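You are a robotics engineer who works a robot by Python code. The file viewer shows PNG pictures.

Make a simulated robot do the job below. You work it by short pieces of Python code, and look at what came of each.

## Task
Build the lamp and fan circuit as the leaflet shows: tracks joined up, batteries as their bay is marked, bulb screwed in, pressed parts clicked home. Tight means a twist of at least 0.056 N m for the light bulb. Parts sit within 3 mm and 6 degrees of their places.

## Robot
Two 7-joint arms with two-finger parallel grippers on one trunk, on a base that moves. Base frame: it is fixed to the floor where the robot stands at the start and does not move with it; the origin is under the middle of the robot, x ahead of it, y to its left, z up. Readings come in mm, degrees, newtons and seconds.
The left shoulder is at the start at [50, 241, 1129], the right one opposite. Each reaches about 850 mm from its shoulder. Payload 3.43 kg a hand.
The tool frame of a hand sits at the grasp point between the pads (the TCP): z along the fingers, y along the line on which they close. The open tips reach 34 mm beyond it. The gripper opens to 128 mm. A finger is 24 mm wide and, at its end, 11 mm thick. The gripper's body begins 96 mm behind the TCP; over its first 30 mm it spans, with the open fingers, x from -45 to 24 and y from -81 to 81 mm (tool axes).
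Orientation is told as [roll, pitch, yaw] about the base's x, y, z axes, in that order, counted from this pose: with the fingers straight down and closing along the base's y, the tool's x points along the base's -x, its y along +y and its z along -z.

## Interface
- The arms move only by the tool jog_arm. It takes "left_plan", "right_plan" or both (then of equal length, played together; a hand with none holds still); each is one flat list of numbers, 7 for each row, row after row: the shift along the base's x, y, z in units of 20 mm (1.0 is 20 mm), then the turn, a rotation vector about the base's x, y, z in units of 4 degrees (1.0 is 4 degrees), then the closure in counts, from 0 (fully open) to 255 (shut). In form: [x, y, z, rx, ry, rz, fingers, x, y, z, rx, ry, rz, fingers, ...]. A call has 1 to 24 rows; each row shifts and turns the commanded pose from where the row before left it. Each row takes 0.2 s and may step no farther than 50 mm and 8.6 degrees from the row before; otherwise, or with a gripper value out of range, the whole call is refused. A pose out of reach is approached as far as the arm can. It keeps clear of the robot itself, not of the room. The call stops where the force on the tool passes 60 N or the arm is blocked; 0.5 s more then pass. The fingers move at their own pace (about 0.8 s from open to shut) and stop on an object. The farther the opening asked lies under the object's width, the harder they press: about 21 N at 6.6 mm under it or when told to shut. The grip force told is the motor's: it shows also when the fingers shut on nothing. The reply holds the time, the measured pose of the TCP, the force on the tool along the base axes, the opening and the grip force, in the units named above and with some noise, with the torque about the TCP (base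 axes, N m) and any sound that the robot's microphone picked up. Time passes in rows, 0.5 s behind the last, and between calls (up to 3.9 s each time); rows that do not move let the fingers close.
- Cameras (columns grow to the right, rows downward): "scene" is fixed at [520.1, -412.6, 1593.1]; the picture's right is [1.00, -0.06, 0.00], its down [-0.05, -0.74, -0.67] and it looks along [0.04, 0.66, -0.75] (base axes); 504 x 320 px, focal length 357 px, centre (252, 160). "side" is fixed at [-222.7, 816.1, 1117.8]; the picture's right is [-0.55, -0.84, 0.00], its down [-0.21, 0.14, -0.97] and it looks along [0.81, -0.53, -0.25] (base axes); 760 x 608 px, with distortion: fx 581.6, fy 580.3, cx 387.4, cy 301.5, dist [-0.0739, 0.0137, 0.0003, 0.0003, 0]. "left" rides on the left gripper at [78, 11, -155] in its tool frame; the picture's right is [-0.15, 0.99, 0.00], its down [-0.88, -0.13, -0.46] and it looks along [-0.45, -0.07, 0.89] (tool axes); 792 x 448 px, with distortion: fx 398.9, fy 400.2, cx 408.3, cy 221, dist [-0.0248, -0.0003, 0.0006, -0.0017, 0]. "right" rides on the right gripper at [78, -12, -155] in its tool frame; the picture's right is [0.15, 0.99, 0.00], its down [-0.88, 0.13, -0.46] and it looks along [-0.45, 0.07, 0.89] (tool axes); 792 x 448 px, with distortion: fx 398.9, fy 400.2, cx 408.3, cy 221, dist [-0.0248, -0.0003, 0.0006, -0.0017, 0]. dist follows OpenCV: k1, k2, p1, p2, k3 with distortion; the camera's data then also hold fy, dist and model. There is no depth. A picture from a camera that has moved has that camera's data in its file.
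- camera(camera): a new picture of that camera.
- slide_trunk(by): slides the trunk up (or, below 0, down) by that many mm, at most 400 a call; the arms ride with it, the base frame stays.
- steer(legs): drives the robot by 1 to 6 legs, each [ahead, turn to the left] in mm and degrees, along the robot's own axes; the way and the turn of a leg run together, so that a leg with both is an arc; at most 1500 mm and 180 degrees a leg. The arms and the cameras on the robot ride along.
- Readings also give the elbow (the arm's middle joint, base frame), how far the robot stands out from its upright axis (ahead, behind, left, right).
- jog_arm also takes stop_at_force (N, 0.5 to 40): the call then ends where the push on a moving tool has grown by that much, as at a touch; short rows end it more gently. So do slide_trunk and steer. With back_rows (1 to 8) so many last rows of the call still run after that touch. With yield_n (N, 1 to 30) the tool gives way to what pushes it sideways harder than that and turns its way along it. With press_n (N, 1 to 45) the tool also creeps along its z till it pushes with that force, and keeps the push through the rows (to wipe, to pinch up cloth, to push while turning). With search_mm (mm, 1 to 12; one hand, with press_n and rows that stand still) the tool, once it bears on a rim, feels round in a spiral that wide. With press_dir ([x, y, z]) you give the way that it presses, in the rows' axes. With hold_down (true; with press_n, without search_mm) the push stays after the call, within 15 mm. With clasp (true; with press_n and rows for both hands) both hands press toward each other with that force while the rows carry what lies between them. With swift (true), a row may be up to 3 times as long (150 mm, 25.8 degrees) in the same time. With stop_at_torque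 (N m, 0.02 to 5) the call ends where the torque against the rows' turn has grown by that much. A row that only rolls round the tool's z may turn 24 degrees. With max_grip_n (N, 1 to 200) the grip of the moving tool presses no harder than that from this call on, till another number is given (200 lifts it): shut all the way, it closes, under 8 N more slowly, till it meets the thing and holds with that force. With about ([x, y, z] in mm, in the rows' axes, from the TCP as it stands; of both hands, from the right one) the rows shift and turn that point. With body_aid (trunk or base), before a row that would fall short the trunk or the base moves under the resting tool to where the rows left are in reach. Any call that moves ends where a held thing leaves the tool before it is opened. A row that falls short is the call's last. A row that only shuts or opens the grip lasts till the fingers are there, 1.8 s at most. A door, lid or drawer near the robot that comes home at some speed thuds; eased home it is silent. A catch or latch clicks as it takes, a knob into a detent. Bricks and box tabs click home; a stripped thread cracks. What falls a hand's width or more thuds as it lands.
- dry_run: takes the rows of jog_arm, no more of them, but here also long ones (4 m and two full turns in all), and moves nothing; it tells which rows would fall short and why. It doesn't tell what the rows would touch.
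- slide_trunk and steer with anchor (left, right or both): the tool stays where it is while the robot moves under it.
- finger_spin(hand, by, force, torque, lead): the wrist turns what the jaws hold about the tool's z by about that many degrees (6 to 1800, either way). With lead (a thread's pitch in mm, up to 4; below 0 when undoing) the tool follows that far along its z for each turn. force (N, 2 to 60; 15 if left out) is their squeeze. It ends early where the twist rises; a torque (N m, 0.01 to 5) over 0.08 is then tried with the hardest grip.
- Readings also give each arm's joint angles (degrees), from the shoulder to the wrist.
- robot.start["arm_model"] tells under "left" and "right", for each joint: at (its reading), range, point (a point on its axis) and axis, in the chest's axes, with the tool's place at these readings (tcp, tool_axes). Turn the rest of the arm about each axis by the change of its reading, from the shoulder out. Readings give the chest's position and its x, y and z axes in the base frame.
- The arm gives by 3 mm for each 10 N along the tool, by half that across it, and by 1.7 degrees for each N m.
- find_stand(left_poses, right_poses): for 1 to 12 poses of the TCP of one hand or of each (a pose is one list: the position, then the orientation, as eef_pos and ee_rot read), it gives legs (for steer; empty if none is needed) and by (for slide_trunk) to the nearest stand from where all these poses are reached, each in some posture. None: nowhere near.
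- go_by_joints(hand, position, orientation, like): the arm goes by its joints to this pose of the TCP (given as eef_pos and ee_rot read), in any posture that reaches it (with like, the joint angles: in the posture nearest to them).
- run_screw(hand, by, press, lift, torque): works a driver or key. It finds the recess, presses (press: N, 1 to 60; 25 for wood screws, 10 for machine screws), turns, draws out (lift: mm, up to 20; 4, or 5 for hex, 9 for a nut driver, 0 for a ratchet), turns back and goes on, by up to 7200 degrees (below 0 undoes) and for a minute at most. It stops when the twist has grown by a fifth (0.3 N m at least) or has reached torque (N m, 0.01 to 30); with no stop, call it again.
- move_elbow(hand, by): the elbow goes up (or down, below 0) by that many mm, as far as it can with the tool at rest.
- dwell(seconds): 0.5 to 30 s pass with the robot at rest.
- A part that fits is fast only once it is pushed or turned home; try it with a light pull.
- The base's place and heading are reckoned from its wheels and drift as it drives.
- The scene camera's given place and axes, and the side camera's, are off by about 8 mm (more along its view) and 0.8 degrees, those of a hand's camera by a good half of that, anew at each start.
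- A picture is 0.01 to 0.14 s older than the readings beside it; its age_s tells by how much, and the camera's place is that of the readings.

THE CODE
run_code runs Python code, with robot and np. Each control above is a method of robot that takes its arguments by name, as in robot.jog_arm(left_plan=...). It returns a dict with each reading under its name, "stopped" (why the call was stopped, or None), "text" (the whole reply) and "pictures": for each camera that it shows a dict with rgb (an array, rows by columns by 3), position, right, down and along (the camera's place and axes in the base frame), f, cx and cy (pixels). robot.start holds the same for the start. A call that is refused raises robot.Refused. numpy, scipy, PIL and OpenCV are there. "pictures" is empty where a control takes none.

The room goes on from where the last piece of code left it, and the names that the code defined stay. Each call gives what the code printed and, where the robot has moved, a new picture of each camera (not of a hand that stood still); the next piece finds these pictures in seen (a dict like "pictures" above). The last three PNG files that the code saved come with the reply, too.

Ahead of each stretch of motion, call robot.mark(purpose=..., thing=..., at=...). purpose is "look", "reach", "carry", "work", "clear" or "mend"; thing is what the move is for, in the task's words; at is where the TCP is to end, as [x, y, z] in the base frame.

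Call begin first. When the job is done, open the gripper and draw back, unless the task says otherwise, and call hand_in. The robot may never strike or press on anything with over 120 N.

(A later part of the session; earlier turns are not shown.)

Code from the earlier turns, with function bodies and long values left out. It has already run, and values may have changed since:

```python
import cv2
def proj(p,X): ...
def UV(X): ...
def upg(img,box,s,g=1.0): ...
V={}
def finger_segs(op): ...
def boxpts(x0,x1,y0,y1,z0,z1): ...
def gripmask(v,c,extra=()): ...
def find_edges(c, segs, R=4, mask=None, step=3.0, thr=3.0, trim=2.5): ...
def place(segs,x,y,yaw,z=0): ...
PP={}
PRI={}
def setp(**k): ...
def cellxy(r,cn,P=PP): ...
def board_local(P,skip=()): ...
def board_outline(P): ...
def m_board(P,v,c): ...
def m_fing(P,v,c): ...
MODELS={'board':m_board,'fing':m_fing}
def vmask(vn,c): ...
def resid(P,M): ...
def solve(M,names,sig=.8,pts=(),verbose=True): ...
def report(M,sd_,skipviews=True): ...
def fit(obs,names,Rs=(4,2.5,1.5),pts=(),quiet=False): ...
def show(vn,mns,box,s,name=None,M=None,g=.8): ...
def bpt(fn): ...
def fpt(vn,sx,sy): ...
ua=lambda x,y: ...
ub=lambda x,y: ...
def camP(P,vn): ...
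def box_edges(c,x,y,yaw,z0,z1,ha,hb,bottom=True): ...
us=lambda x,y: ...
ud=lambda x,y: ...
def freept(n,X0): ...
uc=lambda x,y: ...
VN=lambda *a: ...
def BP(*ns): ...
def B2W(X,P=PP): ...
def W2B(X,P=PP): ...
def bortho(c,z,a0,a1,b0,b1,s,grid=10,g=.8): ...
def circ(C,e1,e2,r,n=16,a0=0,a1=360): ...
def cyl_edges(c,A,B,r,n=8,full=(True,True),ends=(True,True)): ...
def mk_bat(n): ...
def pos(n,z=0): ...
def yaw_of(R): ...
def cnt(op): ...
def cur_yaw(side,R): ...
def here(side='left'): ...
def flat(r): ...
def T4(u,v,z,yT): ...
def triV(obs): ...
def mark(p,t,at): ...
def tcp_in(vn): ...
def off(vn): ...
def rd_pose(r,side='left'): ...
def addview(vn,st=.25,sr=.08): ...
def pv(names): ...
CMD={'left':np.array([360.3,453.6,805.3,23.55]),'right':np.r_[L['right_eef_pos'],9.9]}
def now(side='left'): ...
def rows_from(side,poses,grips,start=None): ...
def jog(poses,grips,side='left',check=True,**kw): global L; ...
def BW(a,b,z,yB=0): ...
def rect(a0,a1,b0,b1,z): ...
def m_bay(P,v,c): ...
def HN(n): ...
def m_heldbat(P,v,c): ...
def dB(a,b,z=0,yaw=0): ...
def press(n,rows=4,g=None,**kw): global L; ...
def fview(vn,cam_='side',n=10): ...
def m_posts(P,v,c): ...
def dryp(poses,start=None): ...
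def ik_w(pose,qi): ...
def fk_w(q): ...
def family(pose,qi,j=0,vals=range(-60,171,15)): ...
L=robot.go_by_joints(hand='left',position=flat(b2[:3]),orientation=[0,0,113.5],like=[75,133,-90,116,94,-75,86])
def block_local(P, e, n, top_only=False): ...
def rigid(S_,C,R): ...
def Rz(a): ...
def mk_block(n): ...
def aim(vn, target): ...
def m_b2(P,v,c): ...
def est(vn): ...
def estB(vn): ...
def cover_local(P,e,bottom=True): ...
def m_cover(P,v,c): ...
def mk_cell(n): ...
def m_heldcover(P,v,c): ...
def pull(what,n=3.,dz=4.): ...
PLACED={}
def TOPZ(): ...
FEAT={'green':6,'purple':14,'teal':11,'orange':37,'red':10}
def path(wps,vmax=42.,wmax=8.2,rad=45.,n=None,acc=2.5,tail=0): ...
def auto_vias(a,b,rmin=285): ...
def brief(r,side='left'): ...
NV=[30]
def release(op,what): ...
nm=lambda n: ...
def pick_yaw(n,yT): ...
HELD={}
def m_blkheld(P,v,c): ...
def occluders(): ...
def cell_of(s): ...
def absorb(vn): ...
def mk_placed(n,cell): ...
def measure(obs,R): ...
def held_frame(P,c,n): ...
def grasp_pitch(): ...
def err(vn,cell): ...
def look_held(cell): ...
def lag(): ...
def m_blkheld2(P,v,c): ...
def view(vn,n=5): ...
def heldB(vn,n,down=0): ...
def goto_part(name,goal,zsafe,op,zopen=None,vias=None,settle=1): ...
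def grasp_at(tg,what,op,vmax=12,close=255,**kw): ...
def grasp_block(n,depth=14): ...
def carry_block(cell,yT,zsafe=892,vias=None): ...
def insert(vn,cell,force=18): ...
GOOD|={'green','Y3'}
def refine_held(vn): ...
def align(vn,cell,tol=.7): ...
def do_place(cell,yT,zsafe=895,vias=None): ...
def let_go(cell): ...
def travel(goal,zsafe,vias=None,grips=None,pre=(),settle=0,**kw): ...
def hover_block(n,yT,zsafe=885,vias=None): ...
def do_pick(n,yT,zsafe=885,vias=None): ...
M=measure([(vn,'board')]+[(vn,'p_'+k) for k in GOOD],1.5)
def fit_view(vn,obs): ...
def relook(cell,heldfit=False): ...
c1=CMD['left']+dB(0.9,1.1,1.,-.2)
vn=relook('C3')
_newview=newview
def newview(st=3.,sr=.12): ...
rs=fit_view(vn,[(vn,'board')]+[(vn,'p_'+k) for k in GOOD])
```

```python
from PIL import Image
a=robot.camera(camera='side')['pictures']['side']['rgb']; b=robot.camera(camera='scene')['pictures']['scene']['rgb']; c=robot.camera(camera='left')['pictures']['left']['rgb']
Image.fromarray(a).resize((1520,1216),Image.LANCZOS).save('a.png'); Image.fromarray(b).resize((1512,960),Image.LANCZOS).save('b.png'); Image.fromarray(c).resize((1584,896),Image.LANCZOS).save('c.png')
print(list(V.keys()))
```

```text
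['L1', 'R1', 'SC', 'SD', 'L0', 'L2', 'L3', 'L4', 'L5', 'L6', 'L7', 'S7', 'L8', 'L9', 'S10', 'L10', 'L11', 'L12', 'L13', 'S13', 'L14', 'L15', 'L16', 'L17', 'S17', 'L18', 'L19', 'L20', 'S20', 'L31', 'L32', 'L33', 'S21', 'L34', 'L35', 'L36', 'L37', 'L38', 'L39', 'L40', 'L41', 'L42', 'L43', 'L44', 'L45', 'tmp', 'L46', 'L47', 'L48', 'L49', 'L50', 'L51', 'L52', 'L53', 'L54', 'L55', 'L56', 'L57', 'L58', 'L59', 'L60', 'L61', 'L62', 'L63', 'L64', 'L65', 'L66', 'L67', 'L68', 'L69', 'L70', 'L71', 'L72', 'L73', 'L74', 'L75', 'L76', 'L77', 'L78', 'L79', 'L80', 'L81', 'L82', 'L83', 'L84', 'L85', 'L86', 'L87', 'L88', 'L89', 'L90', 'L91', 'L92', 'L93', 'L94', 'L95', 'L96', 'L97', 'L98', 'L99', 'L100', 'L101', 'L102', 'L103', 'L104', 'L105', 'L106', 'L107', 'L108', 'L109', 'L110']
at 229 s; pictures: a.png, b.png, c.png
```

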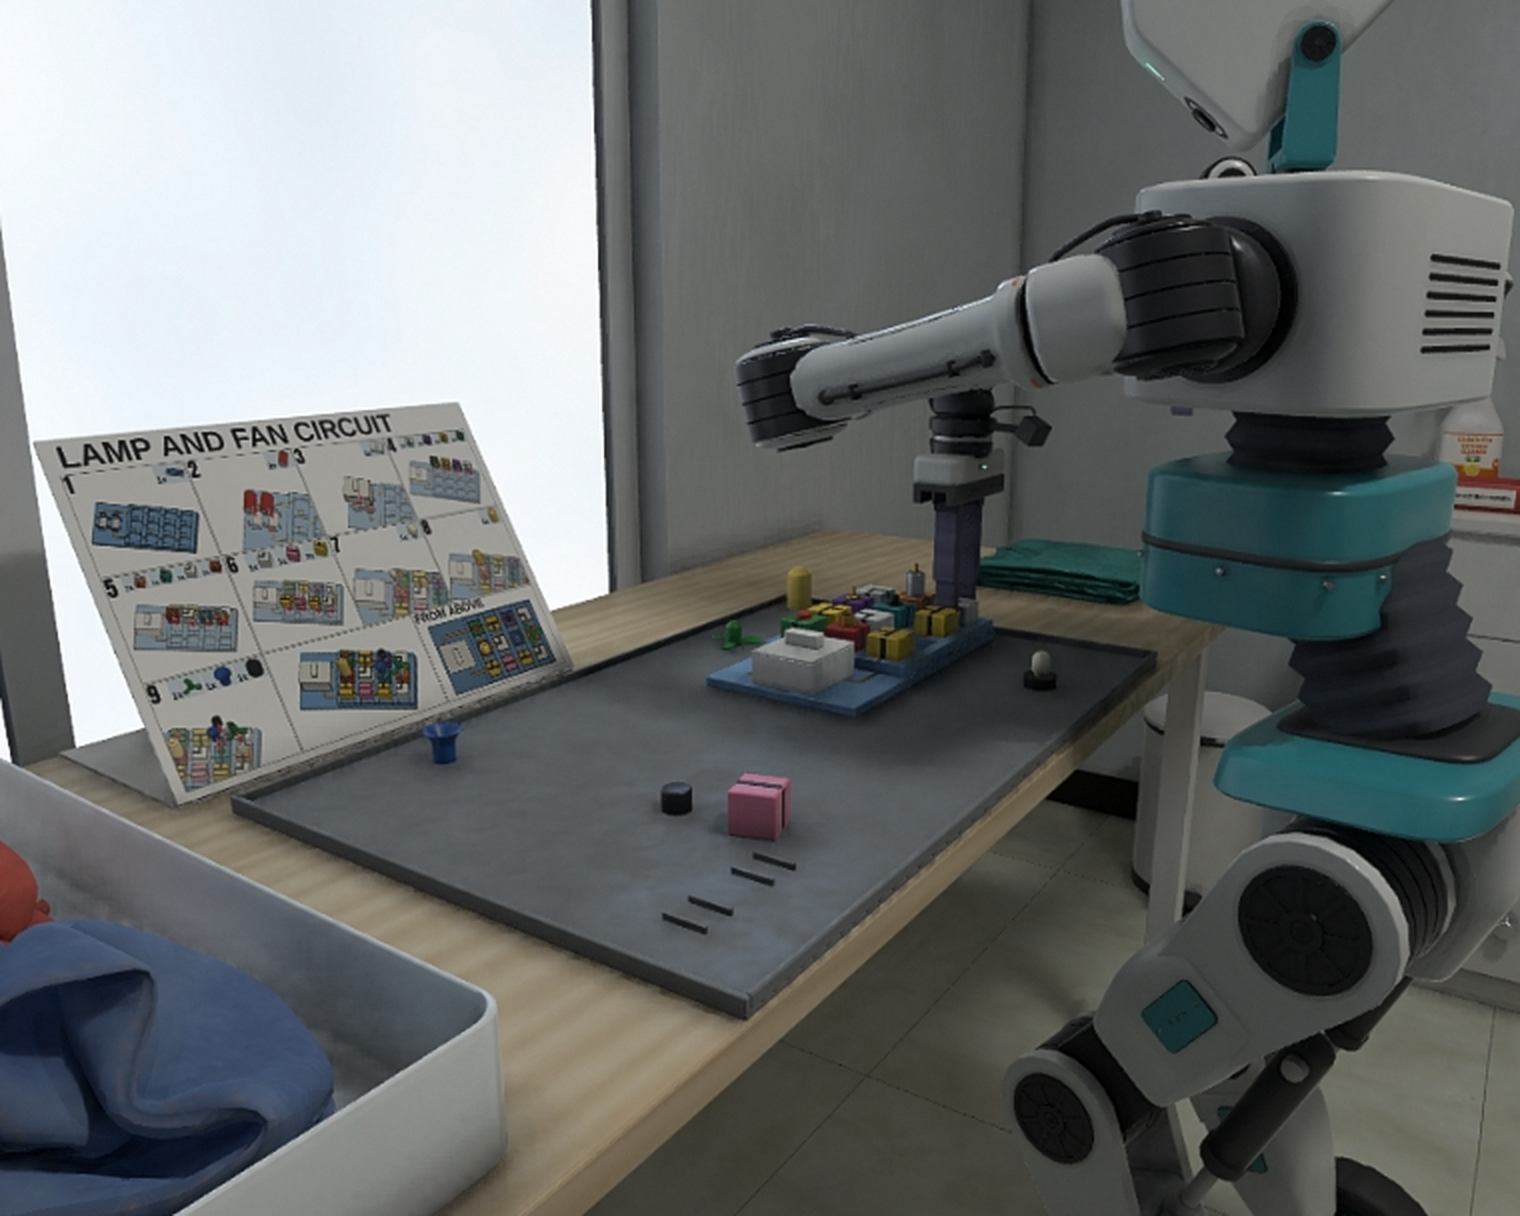

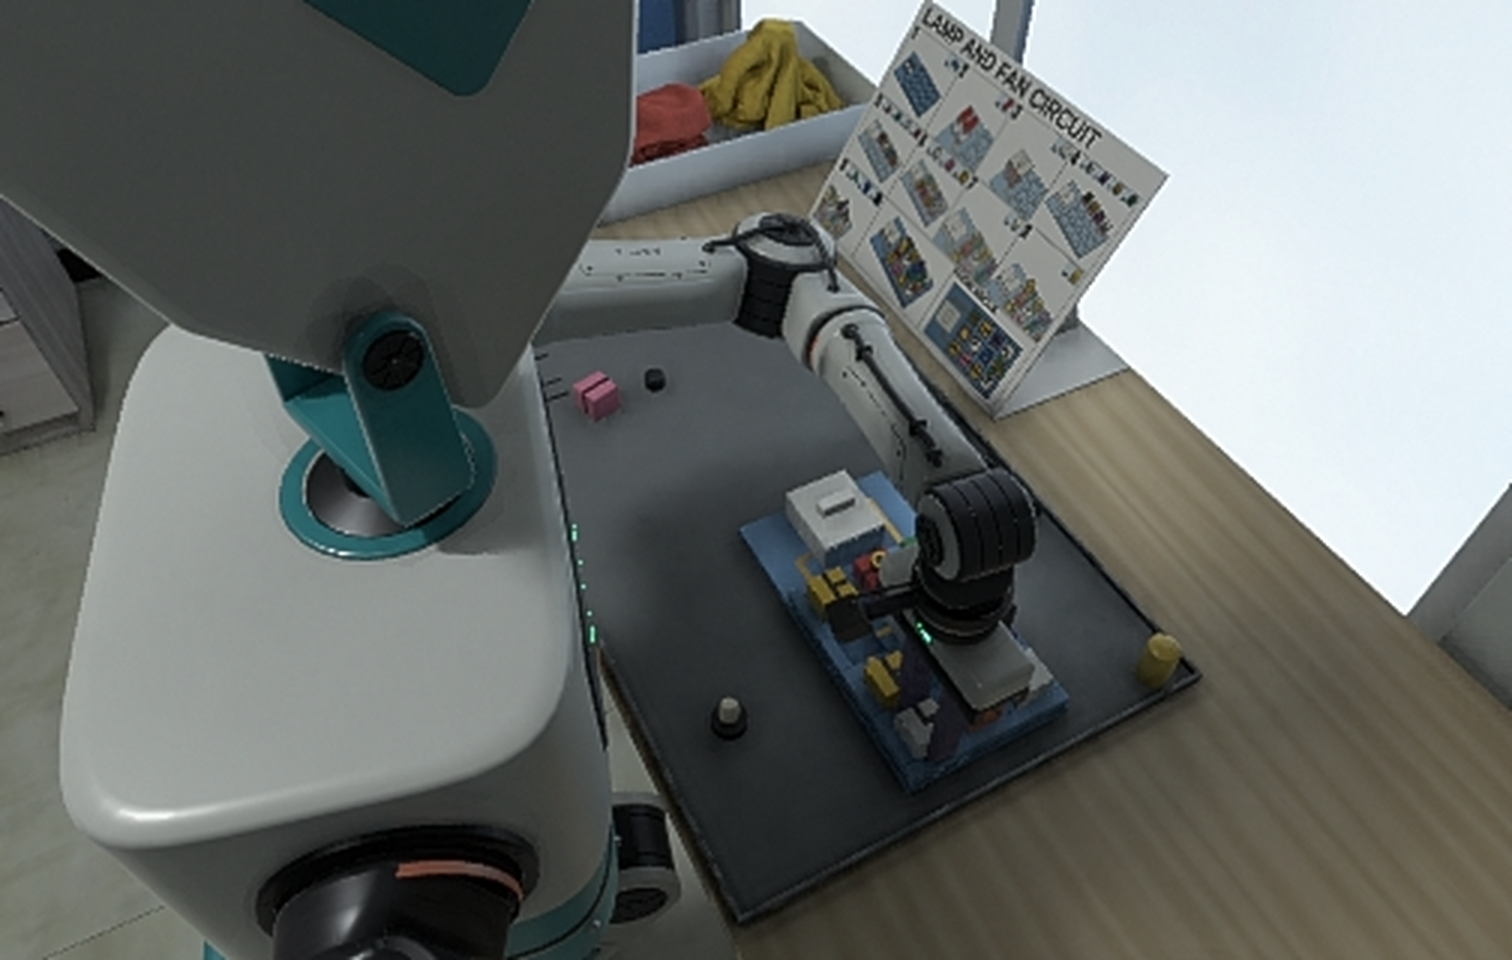

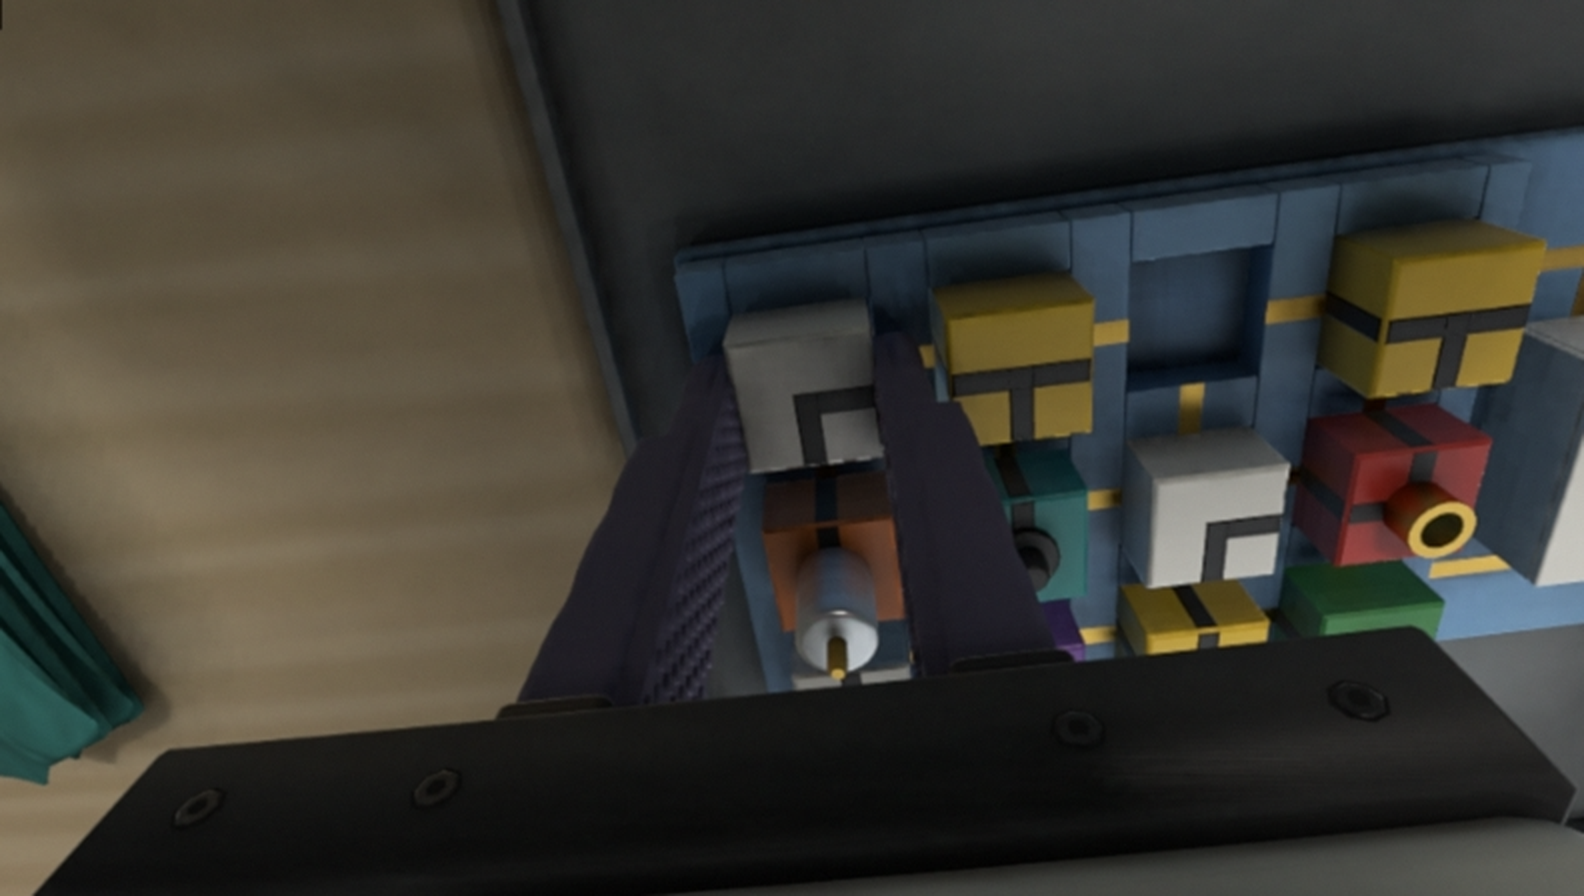

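```python
let_go('C4')
do_pick('pink',16,(900,880))
print(L['left_opening'], L.get('left_joints'))
```

```text
t=230.2 uv=[ 633.2 -281.8] z=827.8 yT=0.1 rp=[0.3, -0.2] F=[-1.0, -0.1, 0.4] M=[0.01, 0.04, -0.01] op=39.0 gf=0.0 q=[75, 16, -85, 101, 76, -94, 97]    read-cmd [-0.84 -1.52  1.1   0.21]
  placed W1 [-49.88 -75.65  22.46   0.27] true-cmd [-0.29  0.23  0.47]
t=234.1 uv=[544.7 222.1] z=846.4 yT=15.8 rp=[0.4, 0.0] F=[-0.4, 0.2, 0.4] M=[-0.01, -0.02, 0.02] op=46.0 gf=0.0 q=[69, 122, -87, 133, 88, -72, 40]    read-cmd [ 0.33 -2.24 -1.04 -0.04]
  moved by [0.07 1.17] 95 0.18
t=236.0 uv=[544.4 224.2] z=820.7 yT=15.8 rp=[0.4, 0.0] F=[0.4, 0.2, -0.6] M=[0.0, 0.01, 0.01] op=33.0 gf=21.0 q=[68, 121, -92, 132, 84, -68, 42]    read-cmd [-0.6  -1.47  0.64  0.23]
33.0 None
at 236 s; pictures: scene, left, side
```

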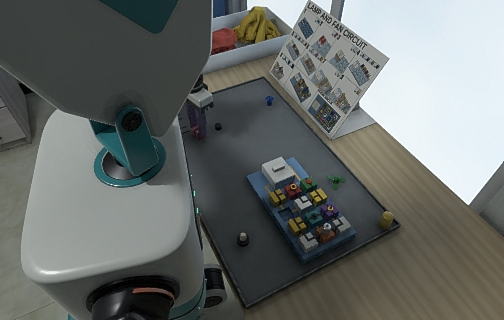

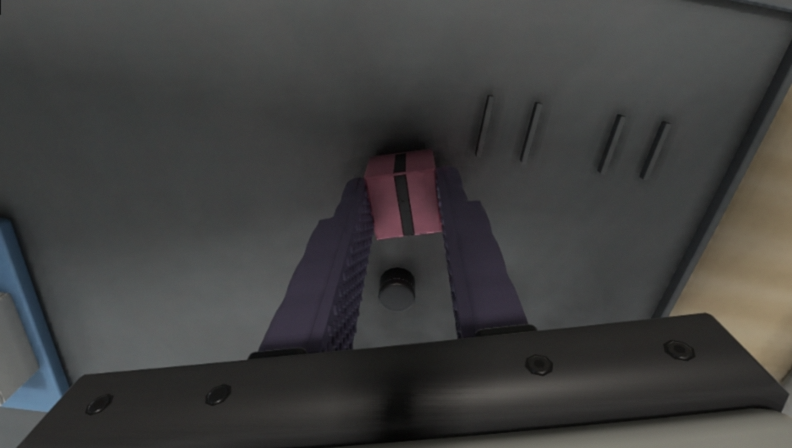

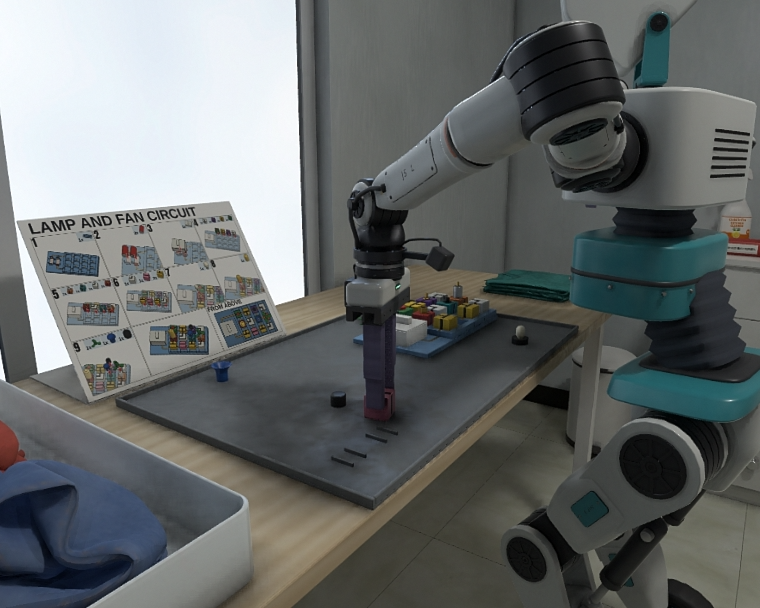

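```python
vk=newview(1.,.12); print(vk); fview('S30','side'); fview('C30','scene')
do_place('C2',-90,(880,898))
```

```text
L113
t=240.7 uv=[ 630.3 -181.5] z=851.5 yT=-90.0 rp=[0.2, -0.5] F=[0.2, 0.1, -0.5] M=[-0.01, 0.01, 0.0] op=33.0 gf=20.8 q=[73, 34, -79, 118, 78, -97, 5]    read-cmd [ 0.09 -2.89  2.58  0.24]
  held [-0.84  0.09 20.61 -0.01  0.06 -0.03]
  view [-0.76 -2.13  2.04] n 698 med 0.23 ERR [-1.49 -1.77  7.36 -0.11]
  held 21.77 [-1.05  0.06 21.08 -0.01  0.09 -0.02]
  ERR [-1.51 -1.95  6.89 -0.11]
t=241.5 uv=[ 630.1 -179.9] z=847.2 yT=-90.0 rp=[0.2, -0.5] F=[-0.2, -0.6, -0.4] M=[0.01, 0.01, 0.0] op=33.0 gf=21.1 q=[73, 35, -80, 118, 77, -96, 5]    read-cmd [-1.11 -3.05  1.78  0.24]
  view [-0.78 -0.81  1.57] n 699 med 0.26 ERR [-0.07  0.55  2.92 -0.12]
t=243.9 uv=[ 631.  -178.8] z=831.8 yT=-90.0 rp=[0.3, -0.5] F=[1.1, 0.2, 1.7] M=[0.03, -0.05, 0.0] op=33.0 gf=21.4 q=[71, 35, -81, 118, 75, -95, 4] stopped in row 9 (left hand): the force on the tool changed by as much as w   read-cmd [-0.85 -1.41 11.88  0.24]
  view [-1.39 -0.56  2.08] n 662 med 0.24 ERR [ -0.34   0.7  -11.19  -0.12]
IN
at 244 s; pictures: scene, left, side
```

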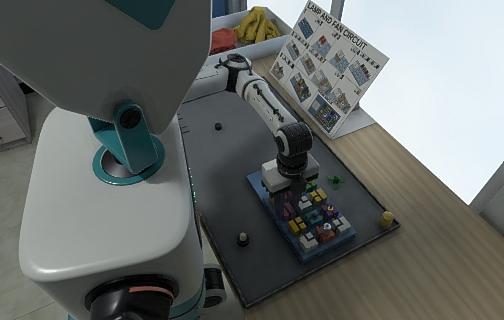

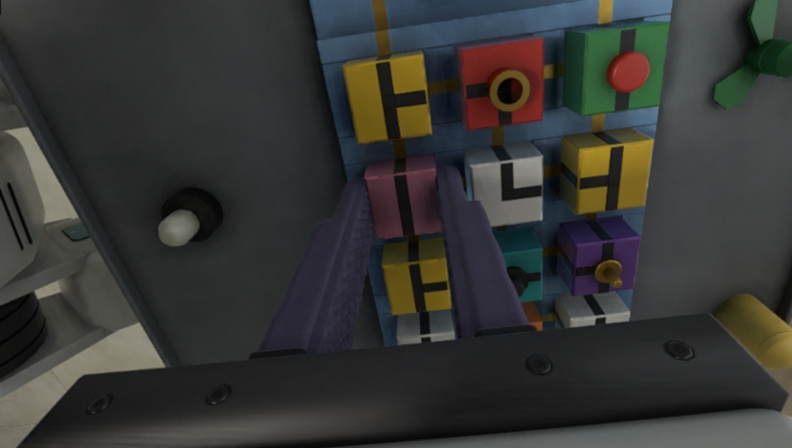

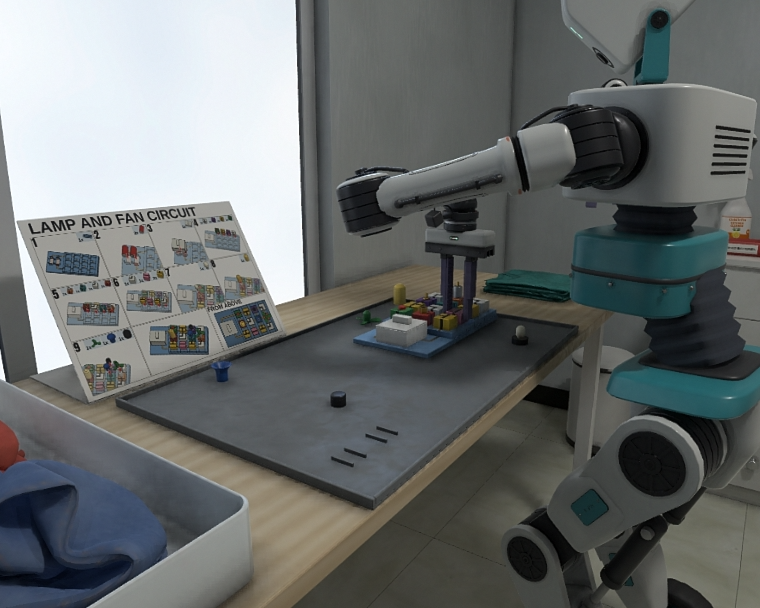

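```python
vn=let_go('C2'); print(vn)
im=V[vn]['rgb']
upg(im,(130,160,250,270),9,.6).save('a.png'); upg(im,(450,25,560,135),9,.7).save('b.png')
upg(V['S30']['rgb'],(495,310,545,360),18,.6).save('c.png')
print({k:round(v,2) for k,v in PP.items() if k.startswith('p_red') or k.startswith('p_purple') or k.startswith('p_teal') or k.startswith('p_orange')})
print([k for k in MODELS])
```

```text
t=244.6 uv=[ 630.4 -178.4] z=831.7 yT=-90.0 rp=[0.3, -0.5] F=[0.6, -0.5, 0.3] M=[0.04, 0.01, 0.02] op=38.1 gf=0.1 q=[71, 35, -81, 118, 75, -95, 4]    read-cmd [-1.55 -1.31  0.9   0.24]
  placed pink [-50.41  24.98  22.31  90.  ] true-cmd [-2.71 -0.3   1.83]
L119
{'p_purple_x': np.float64(50.26), 'p_purple_y': np.float64(-25.41), 'p_purple_a': np.float64(180.18), 'p_purple_z': np.float64(23.17), 'p_red_x': np.float64(-0.25), 'p_red_y': np.float64(74.91), 'p_red_a': np.float64(179.99), 'p_red_z': np.float64(22.59), 'p_teal_x': np.float64(-0.1), 'p_teal_y': np.float64(-25.26), 'p_teal_a': np.float64(0.07), 'p_teal_z': np.float64(22.31), 'p_orange_x': np.float64(0.1), 'p_orange_y': np.float64(-74.87), 'p_orange_a': np.float64(0.03), 'p_orange_z': np.float64(21.99)}
['board', 'fing', 'green', 'Y1', 'Y2', 'Y3', 'purple', 'W1', 'W2', 'W3', 'red', 'teal', 'orange', 'pink', 'bat1', 'bat2', 'b1', 'held_b1', 'bay', 'held_bat', 'posts', 'b2', 'cover', 'c1', 'c2', 'held_cover', 'blk_held', 'p_green', 'p_Y3', 'p_W3', 'p_purple', 'p_red', 'p_teal', 'p_orange', 'p_W2', 'p_Y2', 'p_Y1', 'p_W1', 'p_pink']
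at 245 s; pictures: scene, left, side, a.png, b.png, c.png
```

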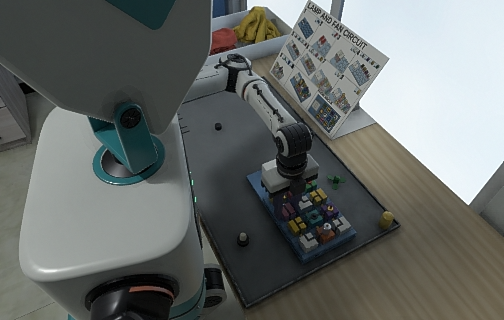

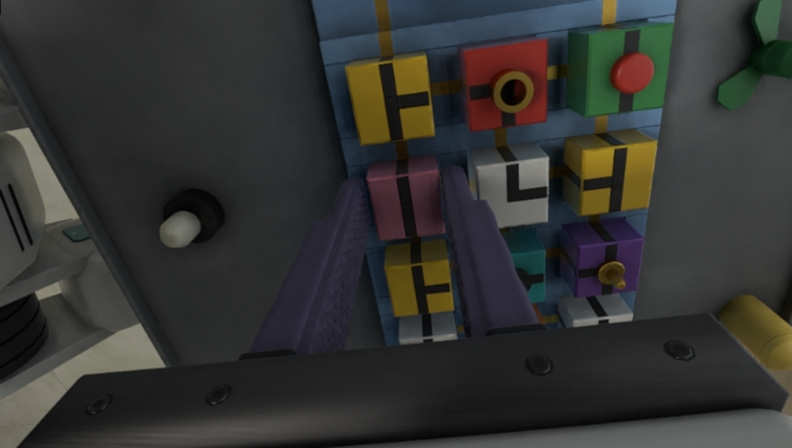

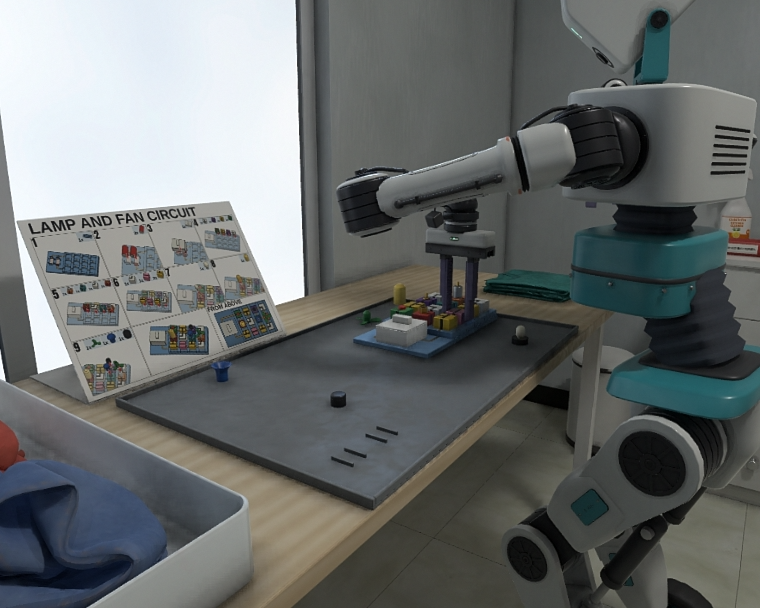

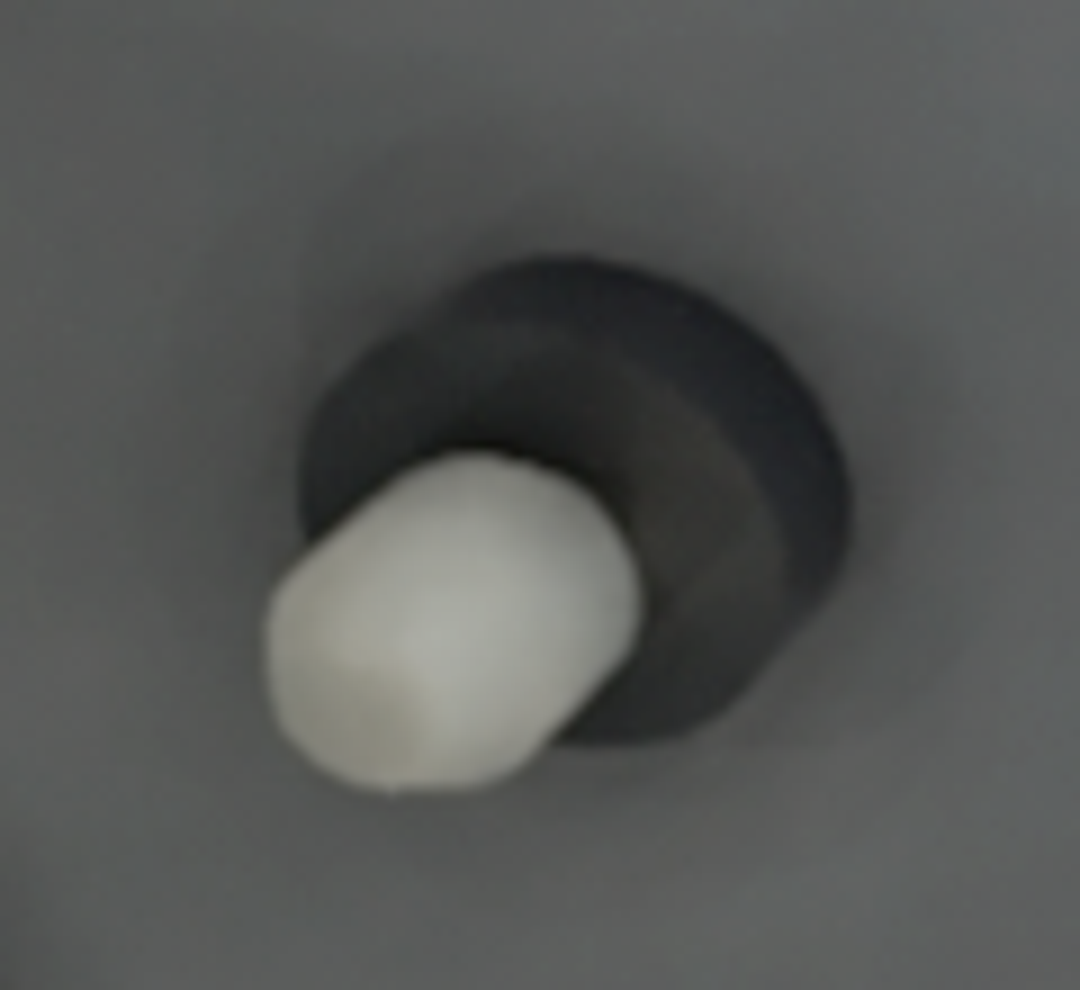

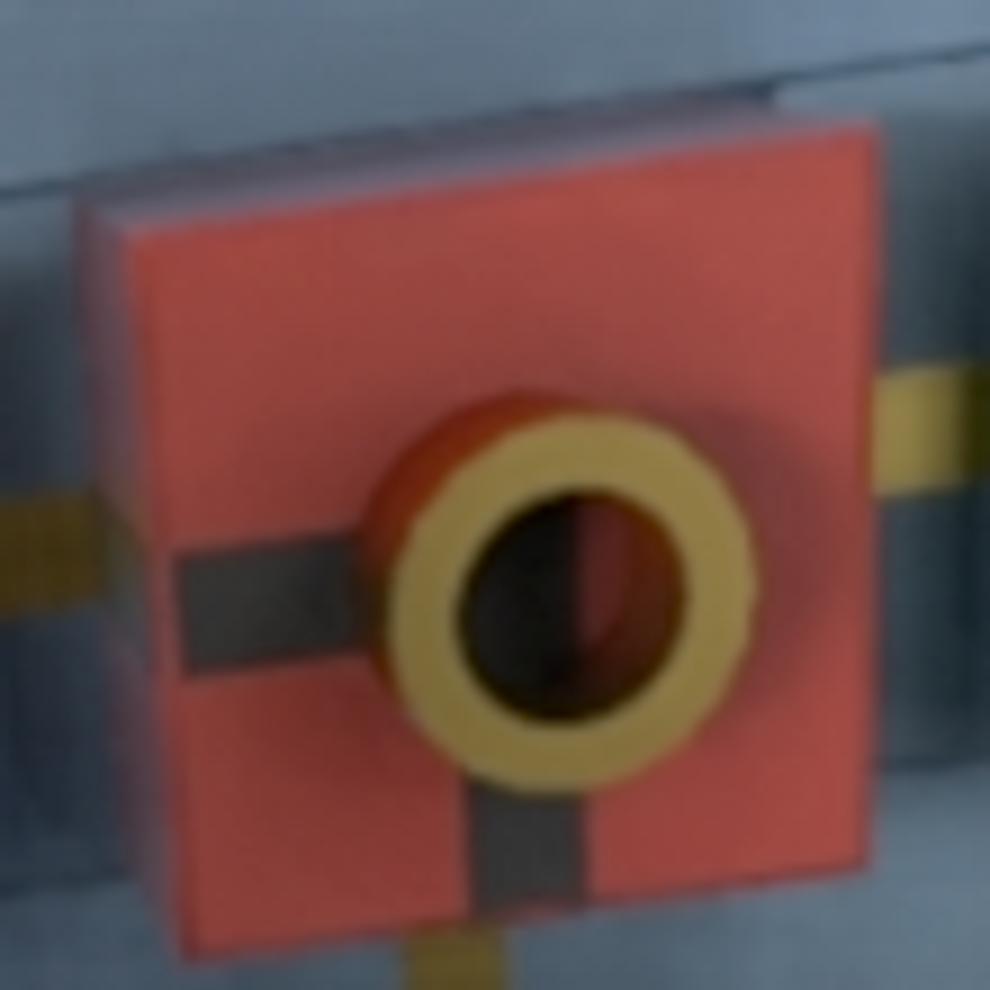

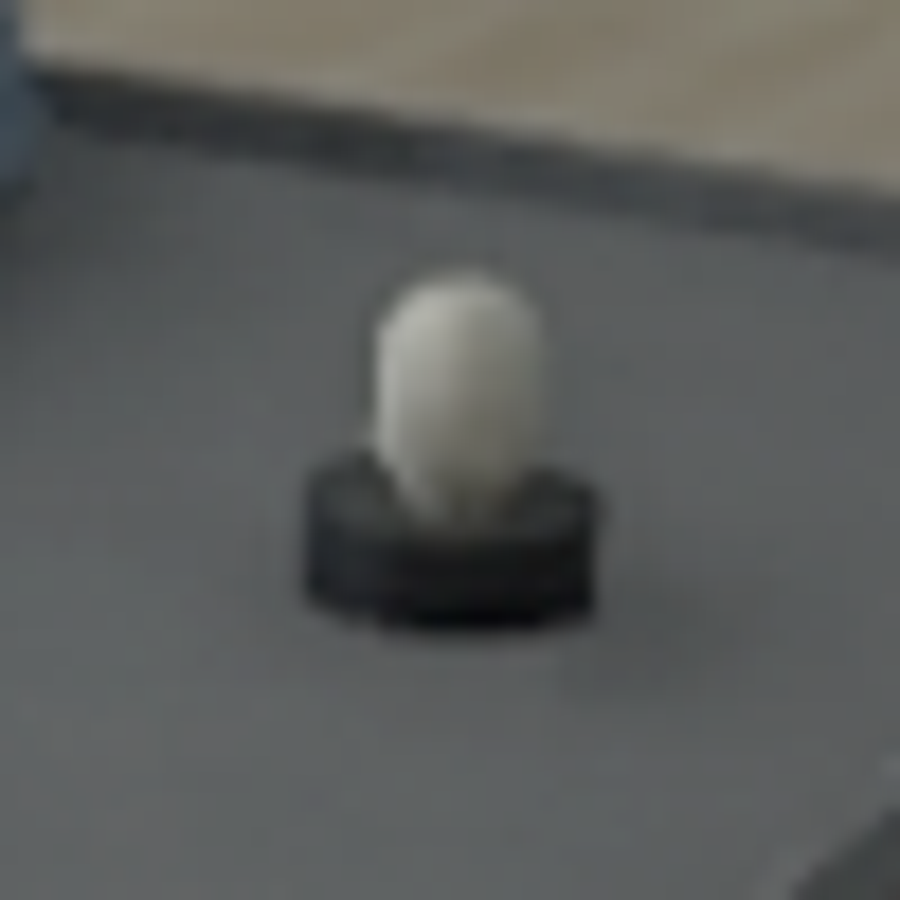

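```python
def sees(X,margin=25):
    out=[]
    for k in V:
        if V[k].get('side')!='left' or k=='tmp': continue
        c=camP(PP,k); 
        if (np.array(X)-c['position'])@c['along']<30: continue
        u=proj(c,np.array([X]))[0]
        if margin<u[0]<792-margin and margin<u[1]<448-margin:
            m=gripmask(V[k],c,[])
            out.append((k,u,np.linalg.norm(np.array(X)-c['position']),m[int(u[1]),int(u[0])]))
    return out
def sheet(X,views,half=26,name='a.png',size=300,g=.6,ncol=5,over=None):
    tiles=[]
    for k in views:
        c=camP(PP,k); u=proj(c,np.array([X]))[0]; d=(np.array(X)-c['position'])@c['along']; h=half*c['f']/d; s=size/(2*h)
        A=np.array([[s,0,size/2-.5-s*u[0]],[0,s,size/2-.5-s*u[1]]])
        im=cv2.warpAffine(np.clip(255*(c['rgb']/255.)**g,0,255).astype(np.uint8),A,(size,size),flags=cv2.INTER_CUBIC)
        if over:
            for pl in over(k,c):
                m=pl@A[:,:2].T+A[:,2]; cv2.polylines(im,[np.round(m*16).astype(np.int32)],False,(255,0,255),1,cv2.LINE_AA,4)
        cv2.putText(im,k,(4,16),0,.55,(255,255,0),1,cv2.LINE_AA); tiles.append(im)
    while len(tiles)%ncol: tiles.append(np.zeros_like(tiles[0]))
    Image.fromarray(np.vstack([np.hstack(tiles[i:i+ncol]) for i in range(0,len(tiles),ncol)])).save(name)
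s=sees([534,26,785]); print([(k,int(d),int(m)) for k,u,d,m in s])
```

```text
[('L1', 447, 0), ('L0', 544, 1), ('L15', 366, 1), ('L16', 357, 1), ('L32', 353, 0), ('L33', 343, 0), ('L34', 340, 0), ('L35', 340, 0), ('L36', 340, 0), ('L37', 339, 0), ('L38', 263, 0), ('L39', 238, 0), ('L40', 334, 0), ('L41', 334, 0), ('L42', 335, 0), ('L43', 335, 0), ('L44', 334, 0), ('L45', 331, 0), ('L65', 342, 1), ('L66', 343, 1), ('L67', 341, 1), ('L68', 332, 1), ('L69', 331, 1), ('L72', 345, 1), ('L73', 346, 1), ('L74', 335, 1), ('L75', 334, 1), ('L78', 291, 0), ('L79', 290, 0), ('L115', 276, 0), ('L116', 277, 0), ('L117', 275, 0), ('L118', 264, 0), ('L119', 263, 0)]
at 245 s; pictures: none, as the robot has not moved
```

```python
sheet([534,26,785],['L1','L32','L38','L39','L40','L45','L78','L115','L119','S30'],name='a.png')
# leaflet views
for k in ['L1','R1','L0','L17','L18','L31','L32','L40','L58']:
    c=camP(PP,k); print(k,np.round(UV(c['position']),0), np.round(c['along'],2))
upg(V['S30']['rgb'],(15,195,295,405),5.5,.9).save('b.png')
Image.fromarray(V['L1']['rgb']).resize((1584,896),Image.LANCZOS).save('c.png')
```

```text
L1 [ 563.   36. 1168.] [ 0.45  0.01 -0.89]
R1 [ 463. -267. 1244.] [ 0.44  0.14 -0.89]
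L0 [ 359.  174. 1168.] [ 0.45 -0.07 -0.89]
L17 [ 646.  181. 1015.] [ 0.43 -0.14 -0.89]
L18 [647. 180. 989.] [ 0.43 -0.14 -0.89]
L31 [ 639.   38. 1002.] [ 0.39  0.22 -0.89]
L32 [745. -48. 999.] [ 0.12 -0.45 -0.89]
L40 [ 741. -105. 1003.] [ 0.12 -0.43 -0.89]
L58 [ 650. -218. 1006.] [ 0.44  0.12 -0.89]
at 245 s; pictures: a.png, b.png, c.png
```

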